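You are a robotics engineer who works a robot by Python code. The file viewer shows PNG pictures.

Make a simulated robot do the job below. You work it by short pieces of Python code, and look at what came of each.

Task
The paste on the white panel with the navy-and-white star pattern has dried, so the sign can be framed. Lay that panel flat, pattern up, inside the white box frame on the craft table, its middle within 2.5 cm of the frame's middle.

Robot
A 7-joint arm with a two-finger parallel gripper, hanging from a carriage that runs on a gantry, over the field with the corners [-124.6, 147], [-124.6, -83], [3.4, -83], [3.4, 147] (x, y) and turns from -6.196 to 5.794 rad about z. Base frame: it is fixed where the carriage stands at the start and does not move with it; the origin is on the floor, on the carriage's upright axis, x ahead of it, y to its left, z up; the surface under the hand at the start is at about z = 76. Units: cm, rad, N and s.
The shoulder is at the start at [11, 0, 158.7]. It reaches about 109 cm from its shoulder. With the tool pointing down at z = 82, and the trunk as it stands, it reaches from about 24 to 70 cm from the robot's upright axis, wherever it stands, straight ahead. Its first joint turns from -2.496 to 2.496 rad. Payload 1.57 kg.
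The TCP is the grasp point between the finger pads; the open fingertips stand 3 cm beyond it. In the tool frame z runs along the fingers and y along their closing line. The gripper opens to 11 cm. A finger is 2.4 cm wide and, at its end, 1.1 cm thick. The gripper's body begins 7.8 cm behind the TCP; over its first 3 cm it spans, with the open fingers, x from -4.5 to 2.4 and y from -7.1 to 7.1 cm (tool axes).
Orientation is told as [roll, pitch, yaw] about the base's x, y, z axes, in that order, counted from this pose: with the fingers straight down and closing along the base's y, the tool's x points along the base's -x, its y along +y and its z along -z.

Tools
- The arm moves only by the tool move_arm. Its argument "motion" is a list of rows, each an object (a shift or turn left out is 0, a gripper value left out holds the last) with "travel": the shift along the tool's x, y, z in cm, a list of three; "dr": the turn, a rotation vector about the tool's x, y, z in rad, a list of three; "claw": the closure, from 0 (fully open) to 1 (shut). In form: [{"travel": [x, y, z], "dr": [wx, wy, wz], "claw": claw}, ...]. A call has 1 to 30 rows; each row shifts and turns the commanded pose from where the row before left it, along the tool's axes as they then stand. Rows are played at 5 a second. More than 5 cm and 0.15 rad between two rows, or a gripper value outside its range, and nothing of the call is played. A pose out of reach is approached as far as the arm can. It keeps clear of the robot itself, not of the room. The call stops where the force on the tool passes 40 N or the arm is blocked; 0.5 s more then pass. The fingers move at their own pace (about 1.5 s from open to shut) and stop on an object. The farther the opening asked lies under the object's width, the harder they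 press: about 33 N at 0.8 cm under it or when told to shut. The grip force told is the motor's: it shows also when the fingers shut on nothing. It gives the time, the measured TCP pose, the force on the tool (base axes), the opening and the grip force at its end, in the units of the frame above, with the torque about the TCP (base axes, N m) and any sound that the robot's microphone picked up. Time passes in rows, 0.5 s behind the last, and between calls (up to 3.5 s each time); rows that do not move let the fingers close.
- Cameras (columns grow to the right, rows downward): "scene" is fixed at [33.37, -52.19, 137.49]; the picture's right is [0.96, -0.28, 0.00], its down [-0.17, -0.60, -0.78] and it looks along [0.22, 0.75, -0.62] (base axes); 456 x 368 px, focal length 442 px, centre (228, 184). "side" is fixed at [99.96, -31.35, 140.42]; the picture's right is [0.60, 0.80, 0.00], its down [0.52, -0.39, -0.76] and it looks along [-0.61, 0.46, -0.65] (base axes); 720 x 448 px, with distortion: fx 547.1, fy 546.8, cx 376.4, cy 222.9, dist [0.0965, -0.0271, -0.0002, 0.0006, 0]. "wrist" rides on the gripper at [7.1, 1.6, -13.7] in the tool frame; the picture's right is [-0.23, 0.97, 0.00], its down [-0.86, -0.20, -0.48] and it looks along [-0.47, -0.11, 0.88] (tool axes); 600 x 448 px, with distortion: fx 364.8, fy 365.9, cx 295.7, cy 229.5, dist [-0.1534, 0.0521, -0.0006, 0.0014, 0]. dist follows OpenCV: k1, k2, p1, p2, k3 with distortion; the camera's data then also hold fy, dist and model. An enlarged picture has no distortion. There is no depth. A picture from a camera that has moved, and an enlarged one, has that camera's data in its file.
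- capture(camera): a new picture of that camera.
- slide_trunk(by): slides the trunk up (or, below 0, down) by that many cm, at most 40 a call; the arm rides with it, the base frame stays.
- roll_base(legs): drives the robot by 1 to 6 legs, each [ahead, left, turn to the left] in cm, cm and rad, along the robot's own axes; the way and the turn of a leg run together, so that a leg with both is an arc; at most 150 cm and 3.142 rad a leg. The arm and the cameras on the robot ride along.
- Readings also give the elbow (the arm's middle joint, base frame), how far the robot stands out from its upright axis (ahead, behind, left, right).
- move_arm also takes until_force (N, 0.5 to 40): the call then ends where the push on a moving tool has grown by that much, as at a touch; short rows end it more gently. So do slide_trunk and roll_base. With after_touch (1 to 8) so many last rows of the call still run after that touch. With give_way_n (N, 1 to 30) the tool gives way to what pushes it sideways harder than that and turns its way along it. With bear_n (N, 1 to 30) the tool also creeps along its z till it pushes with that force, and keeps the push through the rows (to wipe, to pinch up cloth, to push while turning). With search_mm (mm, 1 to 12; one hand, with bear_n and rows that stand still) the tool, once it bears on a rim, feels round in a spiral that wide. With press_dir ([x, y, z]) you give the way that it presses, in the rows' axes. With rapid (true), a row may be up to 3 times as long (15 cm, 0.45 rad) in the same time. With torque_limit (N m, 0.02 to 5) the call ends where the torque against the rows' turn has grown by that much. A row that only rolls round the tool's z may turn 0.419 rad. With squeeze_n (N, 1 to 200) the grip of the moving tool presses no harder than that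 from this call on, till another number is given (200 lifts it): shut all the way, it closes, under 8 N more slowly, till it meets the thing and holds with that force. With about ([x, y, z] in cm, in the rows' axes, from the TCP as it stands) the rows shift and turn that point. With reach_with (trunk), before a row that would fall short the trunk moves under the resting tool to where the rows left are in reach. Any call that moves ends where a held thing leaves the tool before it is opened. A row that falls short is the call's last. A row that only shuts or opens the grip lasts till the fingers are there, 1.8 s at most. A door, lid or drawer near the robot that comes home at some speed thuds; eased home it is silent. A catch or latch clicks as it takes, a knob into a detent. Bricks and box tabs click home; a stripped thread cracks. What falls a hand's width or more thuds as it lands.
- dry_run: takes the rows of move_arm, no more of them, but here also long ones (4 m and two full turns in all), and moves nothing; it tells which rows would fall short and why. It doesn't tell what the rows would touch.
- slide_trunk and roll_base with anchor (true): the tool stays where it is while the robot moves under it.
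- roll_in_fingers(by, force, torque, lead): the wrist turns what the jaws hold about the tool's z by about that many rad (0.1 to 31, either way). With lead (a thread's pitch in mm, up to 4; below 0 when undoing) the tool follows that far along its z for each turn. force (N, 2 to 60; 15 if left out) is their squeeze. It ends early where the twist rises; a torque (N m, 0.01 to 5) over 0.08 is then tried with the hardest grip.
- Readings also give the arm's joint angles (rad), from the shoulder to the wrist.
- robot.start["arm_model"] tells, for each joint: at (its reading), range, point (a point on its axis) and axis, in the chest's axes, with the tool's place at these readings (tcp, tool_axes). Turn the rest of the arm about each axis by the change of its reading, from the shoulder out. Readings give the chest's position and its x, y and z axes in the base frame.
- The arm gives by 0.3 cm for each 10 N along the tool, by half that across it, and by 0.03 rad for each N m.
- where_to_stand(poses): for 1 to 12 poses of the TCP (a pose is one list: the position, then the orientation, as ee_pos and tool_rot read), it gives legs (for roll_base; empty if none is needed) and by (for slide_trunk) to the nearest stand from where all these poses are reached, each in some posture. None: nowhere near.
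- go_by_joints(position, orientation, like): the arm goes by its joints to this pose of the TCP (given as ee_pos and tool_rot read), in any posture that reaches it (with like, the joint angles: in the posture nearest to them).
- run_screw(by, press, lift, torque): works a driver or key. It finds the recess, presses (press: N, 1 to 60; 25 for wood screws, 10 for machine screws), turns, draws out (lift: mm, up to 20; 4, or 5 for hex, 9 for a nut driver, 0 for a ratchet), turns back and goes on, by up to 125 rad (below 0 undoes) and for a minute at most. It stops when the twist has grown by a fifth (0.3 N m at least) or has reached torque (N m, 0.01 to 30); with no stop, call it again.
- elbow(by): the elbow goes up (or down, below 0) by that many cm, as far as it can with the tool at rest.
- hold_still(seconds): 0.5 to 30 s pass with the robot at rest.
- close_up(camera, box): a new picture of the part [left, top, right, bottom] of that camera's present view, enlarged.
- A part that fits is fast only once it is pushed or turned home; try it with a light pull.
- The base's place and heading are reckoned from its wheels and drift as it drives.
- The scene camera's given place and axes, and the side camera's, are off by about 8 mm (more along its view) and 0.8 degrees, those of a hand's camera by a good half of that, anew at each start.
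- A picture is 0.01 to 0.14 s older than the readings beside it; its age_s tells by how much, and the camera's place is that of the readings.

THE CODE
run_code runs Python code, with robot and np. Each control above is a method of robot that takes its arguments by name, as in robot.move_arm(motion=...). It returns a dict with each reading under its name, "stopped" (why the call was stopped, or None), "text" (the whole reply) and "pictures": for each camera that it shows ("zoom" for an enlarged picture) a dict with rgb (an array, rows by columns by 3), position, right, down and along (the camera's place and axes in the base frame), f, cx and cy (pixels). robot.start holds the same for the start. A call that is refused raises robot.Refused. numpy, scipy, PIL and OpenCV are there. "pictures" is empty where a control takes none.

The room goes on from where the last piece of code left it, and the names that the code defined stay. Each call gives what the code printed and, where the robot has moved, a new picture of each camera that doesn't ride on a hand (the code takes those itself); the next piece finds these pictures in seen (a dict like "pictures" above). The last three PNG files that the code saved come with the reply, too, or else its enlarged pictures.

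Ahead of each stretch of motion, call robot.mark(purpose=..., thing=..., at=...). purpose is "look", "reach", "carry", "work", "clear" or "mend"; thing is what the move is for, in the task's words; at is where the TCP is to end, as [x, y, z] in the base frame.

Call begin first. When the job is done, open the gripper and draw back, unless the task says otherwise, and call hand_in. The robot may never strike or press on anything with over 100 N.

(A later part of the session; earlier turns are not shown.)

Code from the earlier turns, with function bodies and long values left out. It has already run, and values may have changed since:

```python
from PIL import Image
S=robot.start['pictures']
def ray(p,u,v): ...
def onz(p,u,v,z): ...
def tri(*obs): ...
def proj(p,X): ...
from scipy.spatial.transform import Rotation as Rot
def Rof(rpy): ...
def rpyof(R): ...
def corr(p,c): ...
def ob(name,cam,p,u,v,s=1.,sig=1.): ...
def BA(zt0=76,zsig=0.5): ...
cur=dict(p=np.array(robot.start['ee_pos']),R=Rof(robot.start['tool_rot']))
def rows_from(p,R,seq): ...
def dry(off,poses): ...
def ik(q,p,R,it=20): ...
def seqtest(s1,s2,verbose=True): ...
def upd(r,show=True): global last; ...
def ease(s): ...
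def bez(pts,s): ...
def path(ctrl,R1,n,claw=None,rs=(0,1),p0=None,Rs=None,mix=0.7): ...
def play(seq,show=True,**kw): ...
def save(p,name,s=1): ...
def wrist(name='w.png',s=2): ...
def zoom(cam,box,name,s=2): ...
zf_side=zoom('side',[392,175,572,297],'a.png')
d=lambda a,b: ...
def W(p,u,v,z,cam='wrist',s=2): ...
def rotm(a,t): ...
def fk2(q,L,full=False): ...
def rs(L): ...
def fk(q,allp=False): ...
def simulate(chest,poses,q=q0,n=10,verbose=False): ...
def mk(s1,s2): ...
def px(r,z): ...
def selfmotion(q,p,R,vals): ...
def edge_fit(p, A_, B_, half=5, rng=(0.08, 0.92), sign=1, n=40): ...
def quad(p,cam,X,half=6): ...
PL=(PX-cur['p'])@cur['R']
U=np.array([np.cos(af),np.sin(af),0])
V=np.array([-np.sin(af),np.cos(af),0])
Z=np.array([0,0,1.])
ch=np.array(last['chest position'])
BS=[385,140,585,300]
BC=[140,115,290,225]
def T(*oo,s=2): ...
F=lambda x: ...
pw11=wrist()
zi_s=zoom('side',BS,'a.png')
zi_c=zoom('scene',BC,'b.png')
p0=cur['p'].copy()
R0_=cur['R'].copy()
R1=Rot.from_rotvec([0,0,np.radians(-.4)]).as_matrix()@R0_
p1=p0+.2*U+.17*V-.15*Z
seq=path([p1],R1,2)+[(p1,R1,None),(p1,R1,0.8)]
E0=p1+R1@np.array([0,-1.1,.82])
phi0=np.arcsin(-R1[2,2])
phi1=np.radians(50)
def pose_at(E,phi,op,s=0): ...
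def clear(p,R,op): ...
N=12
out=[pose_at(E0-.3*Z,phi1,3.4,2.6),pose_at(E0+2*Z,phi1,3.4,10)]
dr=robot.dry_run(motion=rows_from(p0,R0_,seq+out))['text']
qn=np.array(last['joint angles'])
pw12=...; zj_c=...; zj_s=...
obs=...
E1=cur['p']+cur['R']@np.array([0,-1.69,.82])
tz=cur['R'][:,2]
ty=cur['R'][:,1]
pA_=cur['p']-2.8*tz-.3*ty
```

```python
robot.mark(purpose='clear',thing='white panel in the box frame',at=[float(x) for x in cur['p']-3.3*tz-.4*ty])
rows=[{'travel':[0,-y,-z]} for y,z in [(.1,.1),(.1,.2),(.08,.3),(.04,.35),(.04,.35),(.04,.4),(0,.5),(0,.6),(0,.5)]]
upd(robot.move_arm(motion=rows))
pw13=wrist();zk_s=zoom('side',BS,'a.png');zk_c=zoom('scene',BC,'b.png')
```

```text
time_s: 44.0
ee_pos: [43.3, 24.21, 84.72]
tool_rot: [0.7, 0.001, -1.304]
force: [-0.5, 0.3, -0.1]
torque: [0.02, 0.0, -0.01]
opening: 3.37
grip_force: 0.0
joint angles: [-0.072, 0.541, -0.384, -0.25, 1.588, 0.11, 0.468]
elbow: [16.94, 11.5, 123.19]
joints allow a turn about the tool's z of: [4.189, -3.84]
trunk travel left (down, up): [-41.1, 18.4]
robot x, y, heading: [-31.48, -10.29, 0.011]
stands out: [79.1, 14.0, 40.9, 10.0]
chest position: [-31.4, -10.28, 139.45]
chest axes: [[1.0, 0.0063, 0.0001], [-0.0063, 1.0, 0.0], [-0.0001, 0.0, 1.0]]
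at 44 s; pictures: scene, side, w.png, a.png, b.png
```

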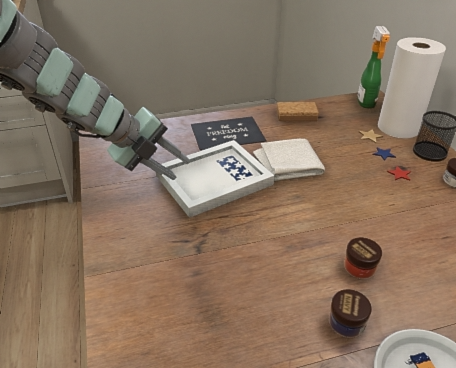

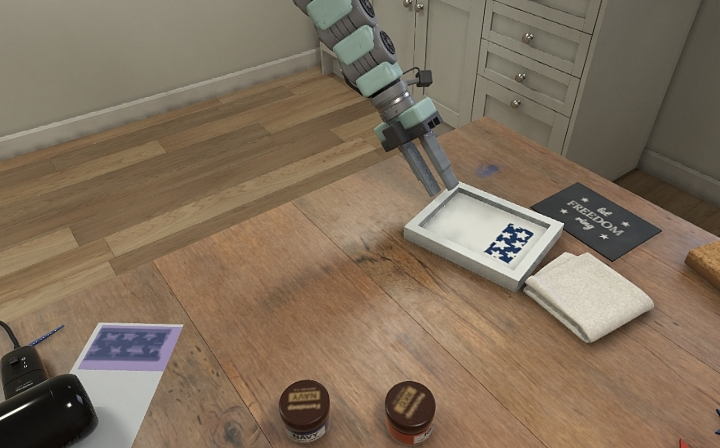

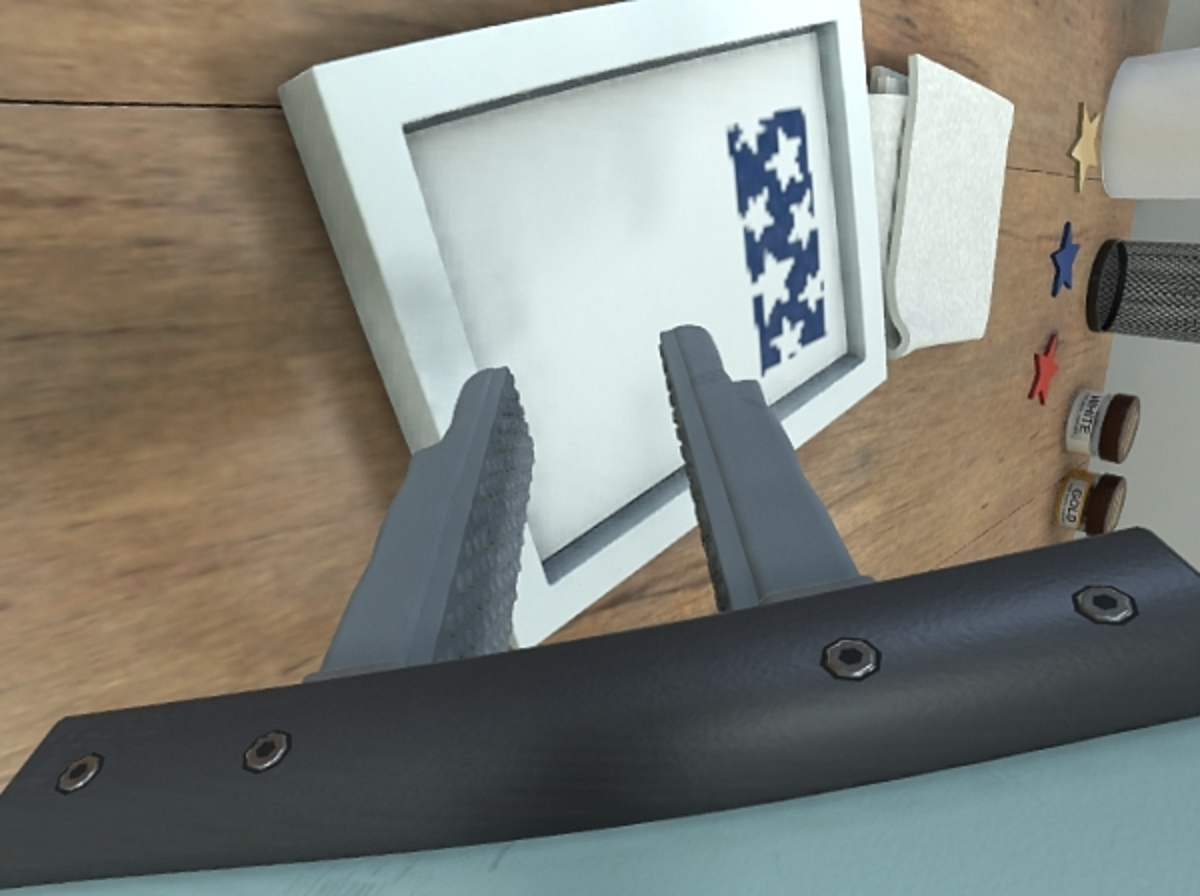

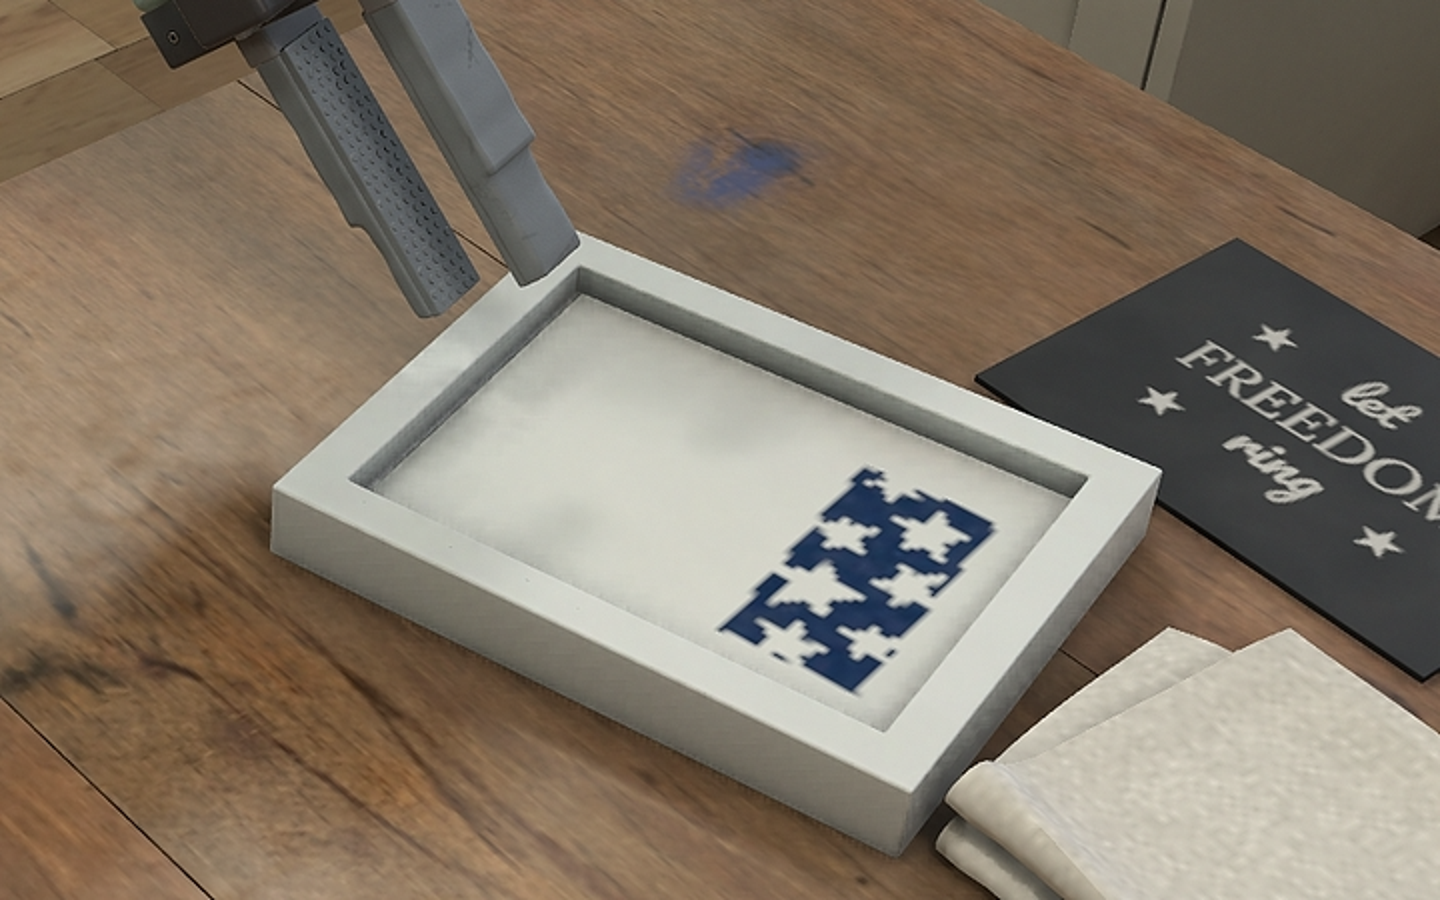

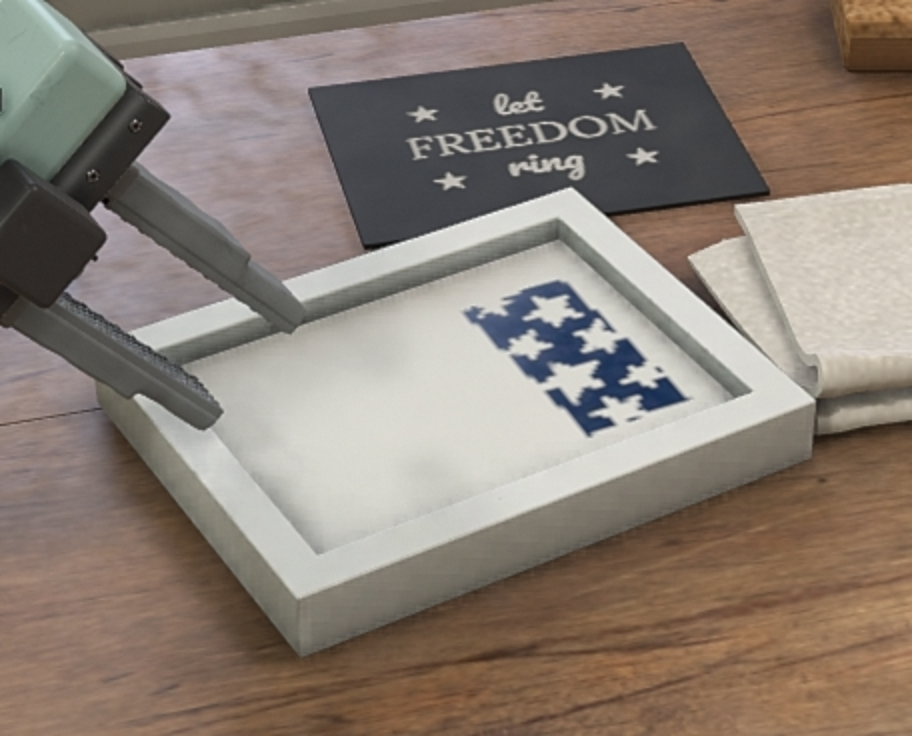

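```python
pe=cur['p']+12*Z-0.5*U
sq=path([cur['p']-1.0*tz+3*Z,pe],cur['R'],9)
sq=[(p,R,0.0 if i>=2 else None) for i,(p,R,_) in enumerate(sq)]
dr=robot.dry_run(motion=rows_from(cur['p'],cur['R'],sq))['text'];print(dr)
if 'every row' in dr:
    robot.mark(purpose='clear',thing='white panel in the box frame',at=[float(x) for x in pe])
    play(sq)
for k,o in {'nearL':[('side',zk_s,582,293),('wrist',pw13,408,135)],'farL':[('scene',zk_c,557,239),('wrist',pw13,816,32)],'patR':[('side',zk_s,717,629),('scene',zk_c,588,437)],'patFarR':[('side',zk_s,859,694),('scene',zk_c,691,399)]}.items():
    x,e=T(*o);print(k,F(x),np.round(e,2))
pw14=wrist(s=1);zl_s=zoom('side',BS,'a.png',1)
d1=np.abs(robot.capture(camera='scene')['pictures']['scene']['rgb'].astype(int)-S['scene']['rgb']).clip(0,85)*3
d2=np.abs(robot.capture(camera='side')['pictures']['side']['rgb'].astype(int)-S['side']['rgb']).clip(0,85)*3
im=Image.new('RGB',(1176,448));im.paste(Image.fromarray(d1.astype('uint8')),(0,0));im.paste(Image.fromarray(d2.astype('uint8')),(456,0));im.save('d.png')
```

```text
every row is in reach
time_s: 50.0
ee_pos: [42.66, 24.04, 96.64]
tool_rot: [0.696, 0.003, -1.305]
force: [0.9, 1.0, 0.0]
torque: [-0.02, -0.02, 0.0]
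opening: 10.98
grip_force: 0.1
joint angles: [0.007, 0.202, -0.511, 0.295, 2.227, 0.415, -1.478]
elbow: [5.61, 12.1, 113.09]
joints allow a turn about the tool's z of: [4.363, -1.571]
trunk travel left (down, up): [-41.1, 18.4]
robot x, y, heading: [-31.47, -10.29, 0.011]
stands out: [81.3, 14.0, 40.7, 10.0]
chest position: [-31.29, -10.13, 139.16]
chest axes: [[1.0, 0.0062, 0.0], [-0.0062, 1.0, 0.0001], [0.0, -0.0001, 1.0]]
nearL [-8.54  6.77 -0.91] [0.05 0.05]
farL [ 9.1   6.79 -1.  ] [0.06 0.06]
patR [ 3.09 -5.16 -0.8 ] [0.01 0.01]
patFarR [ 7.66 -5.11 -0.83] [0.01 0.01]
at 50 s; pictures: scene, side, w.png, a.png, d.png
```

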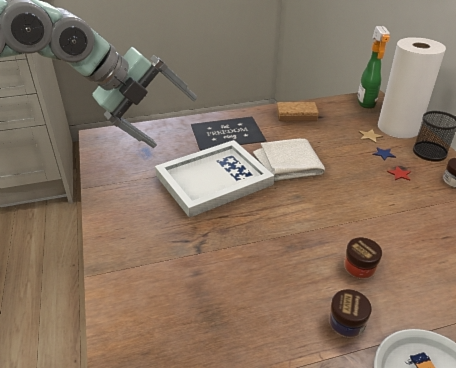

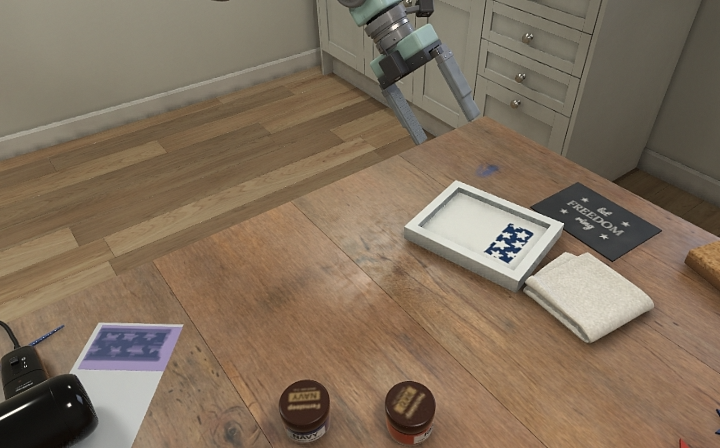

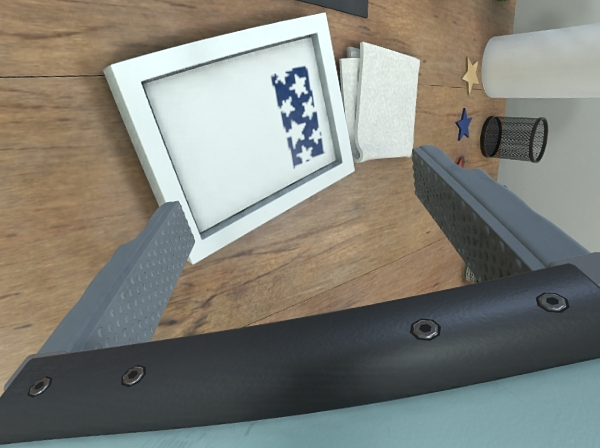

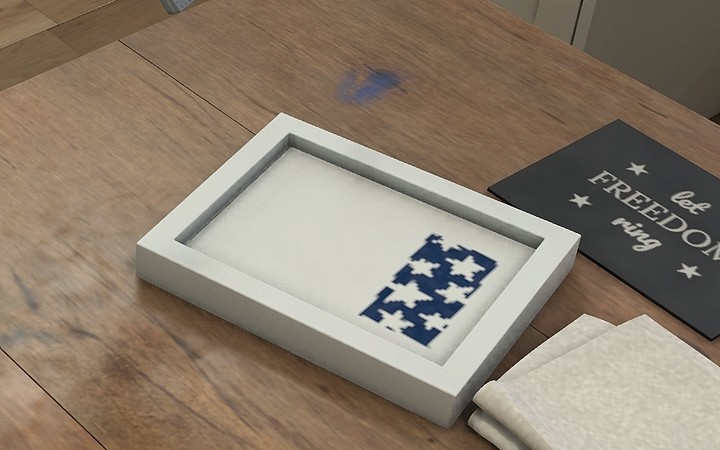

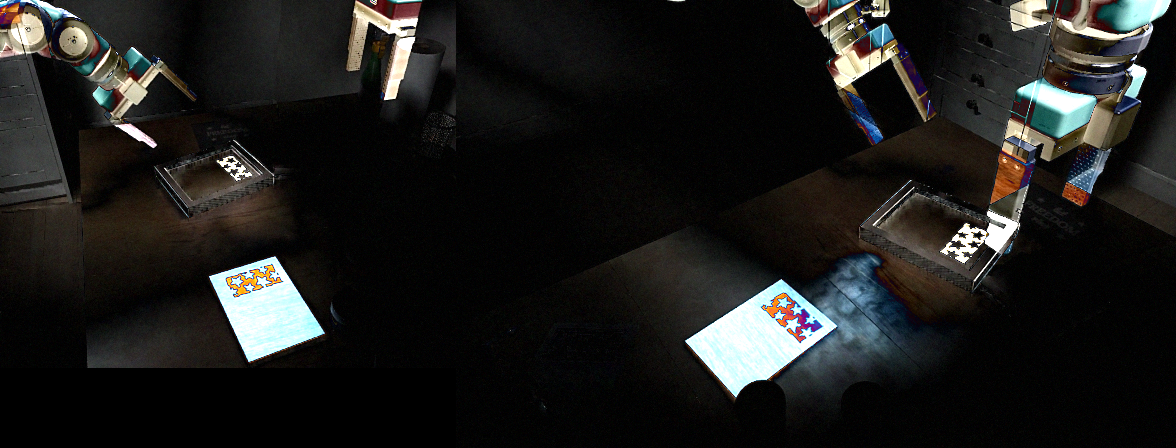

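Request:
hand_in()

```text
Handed in.
```

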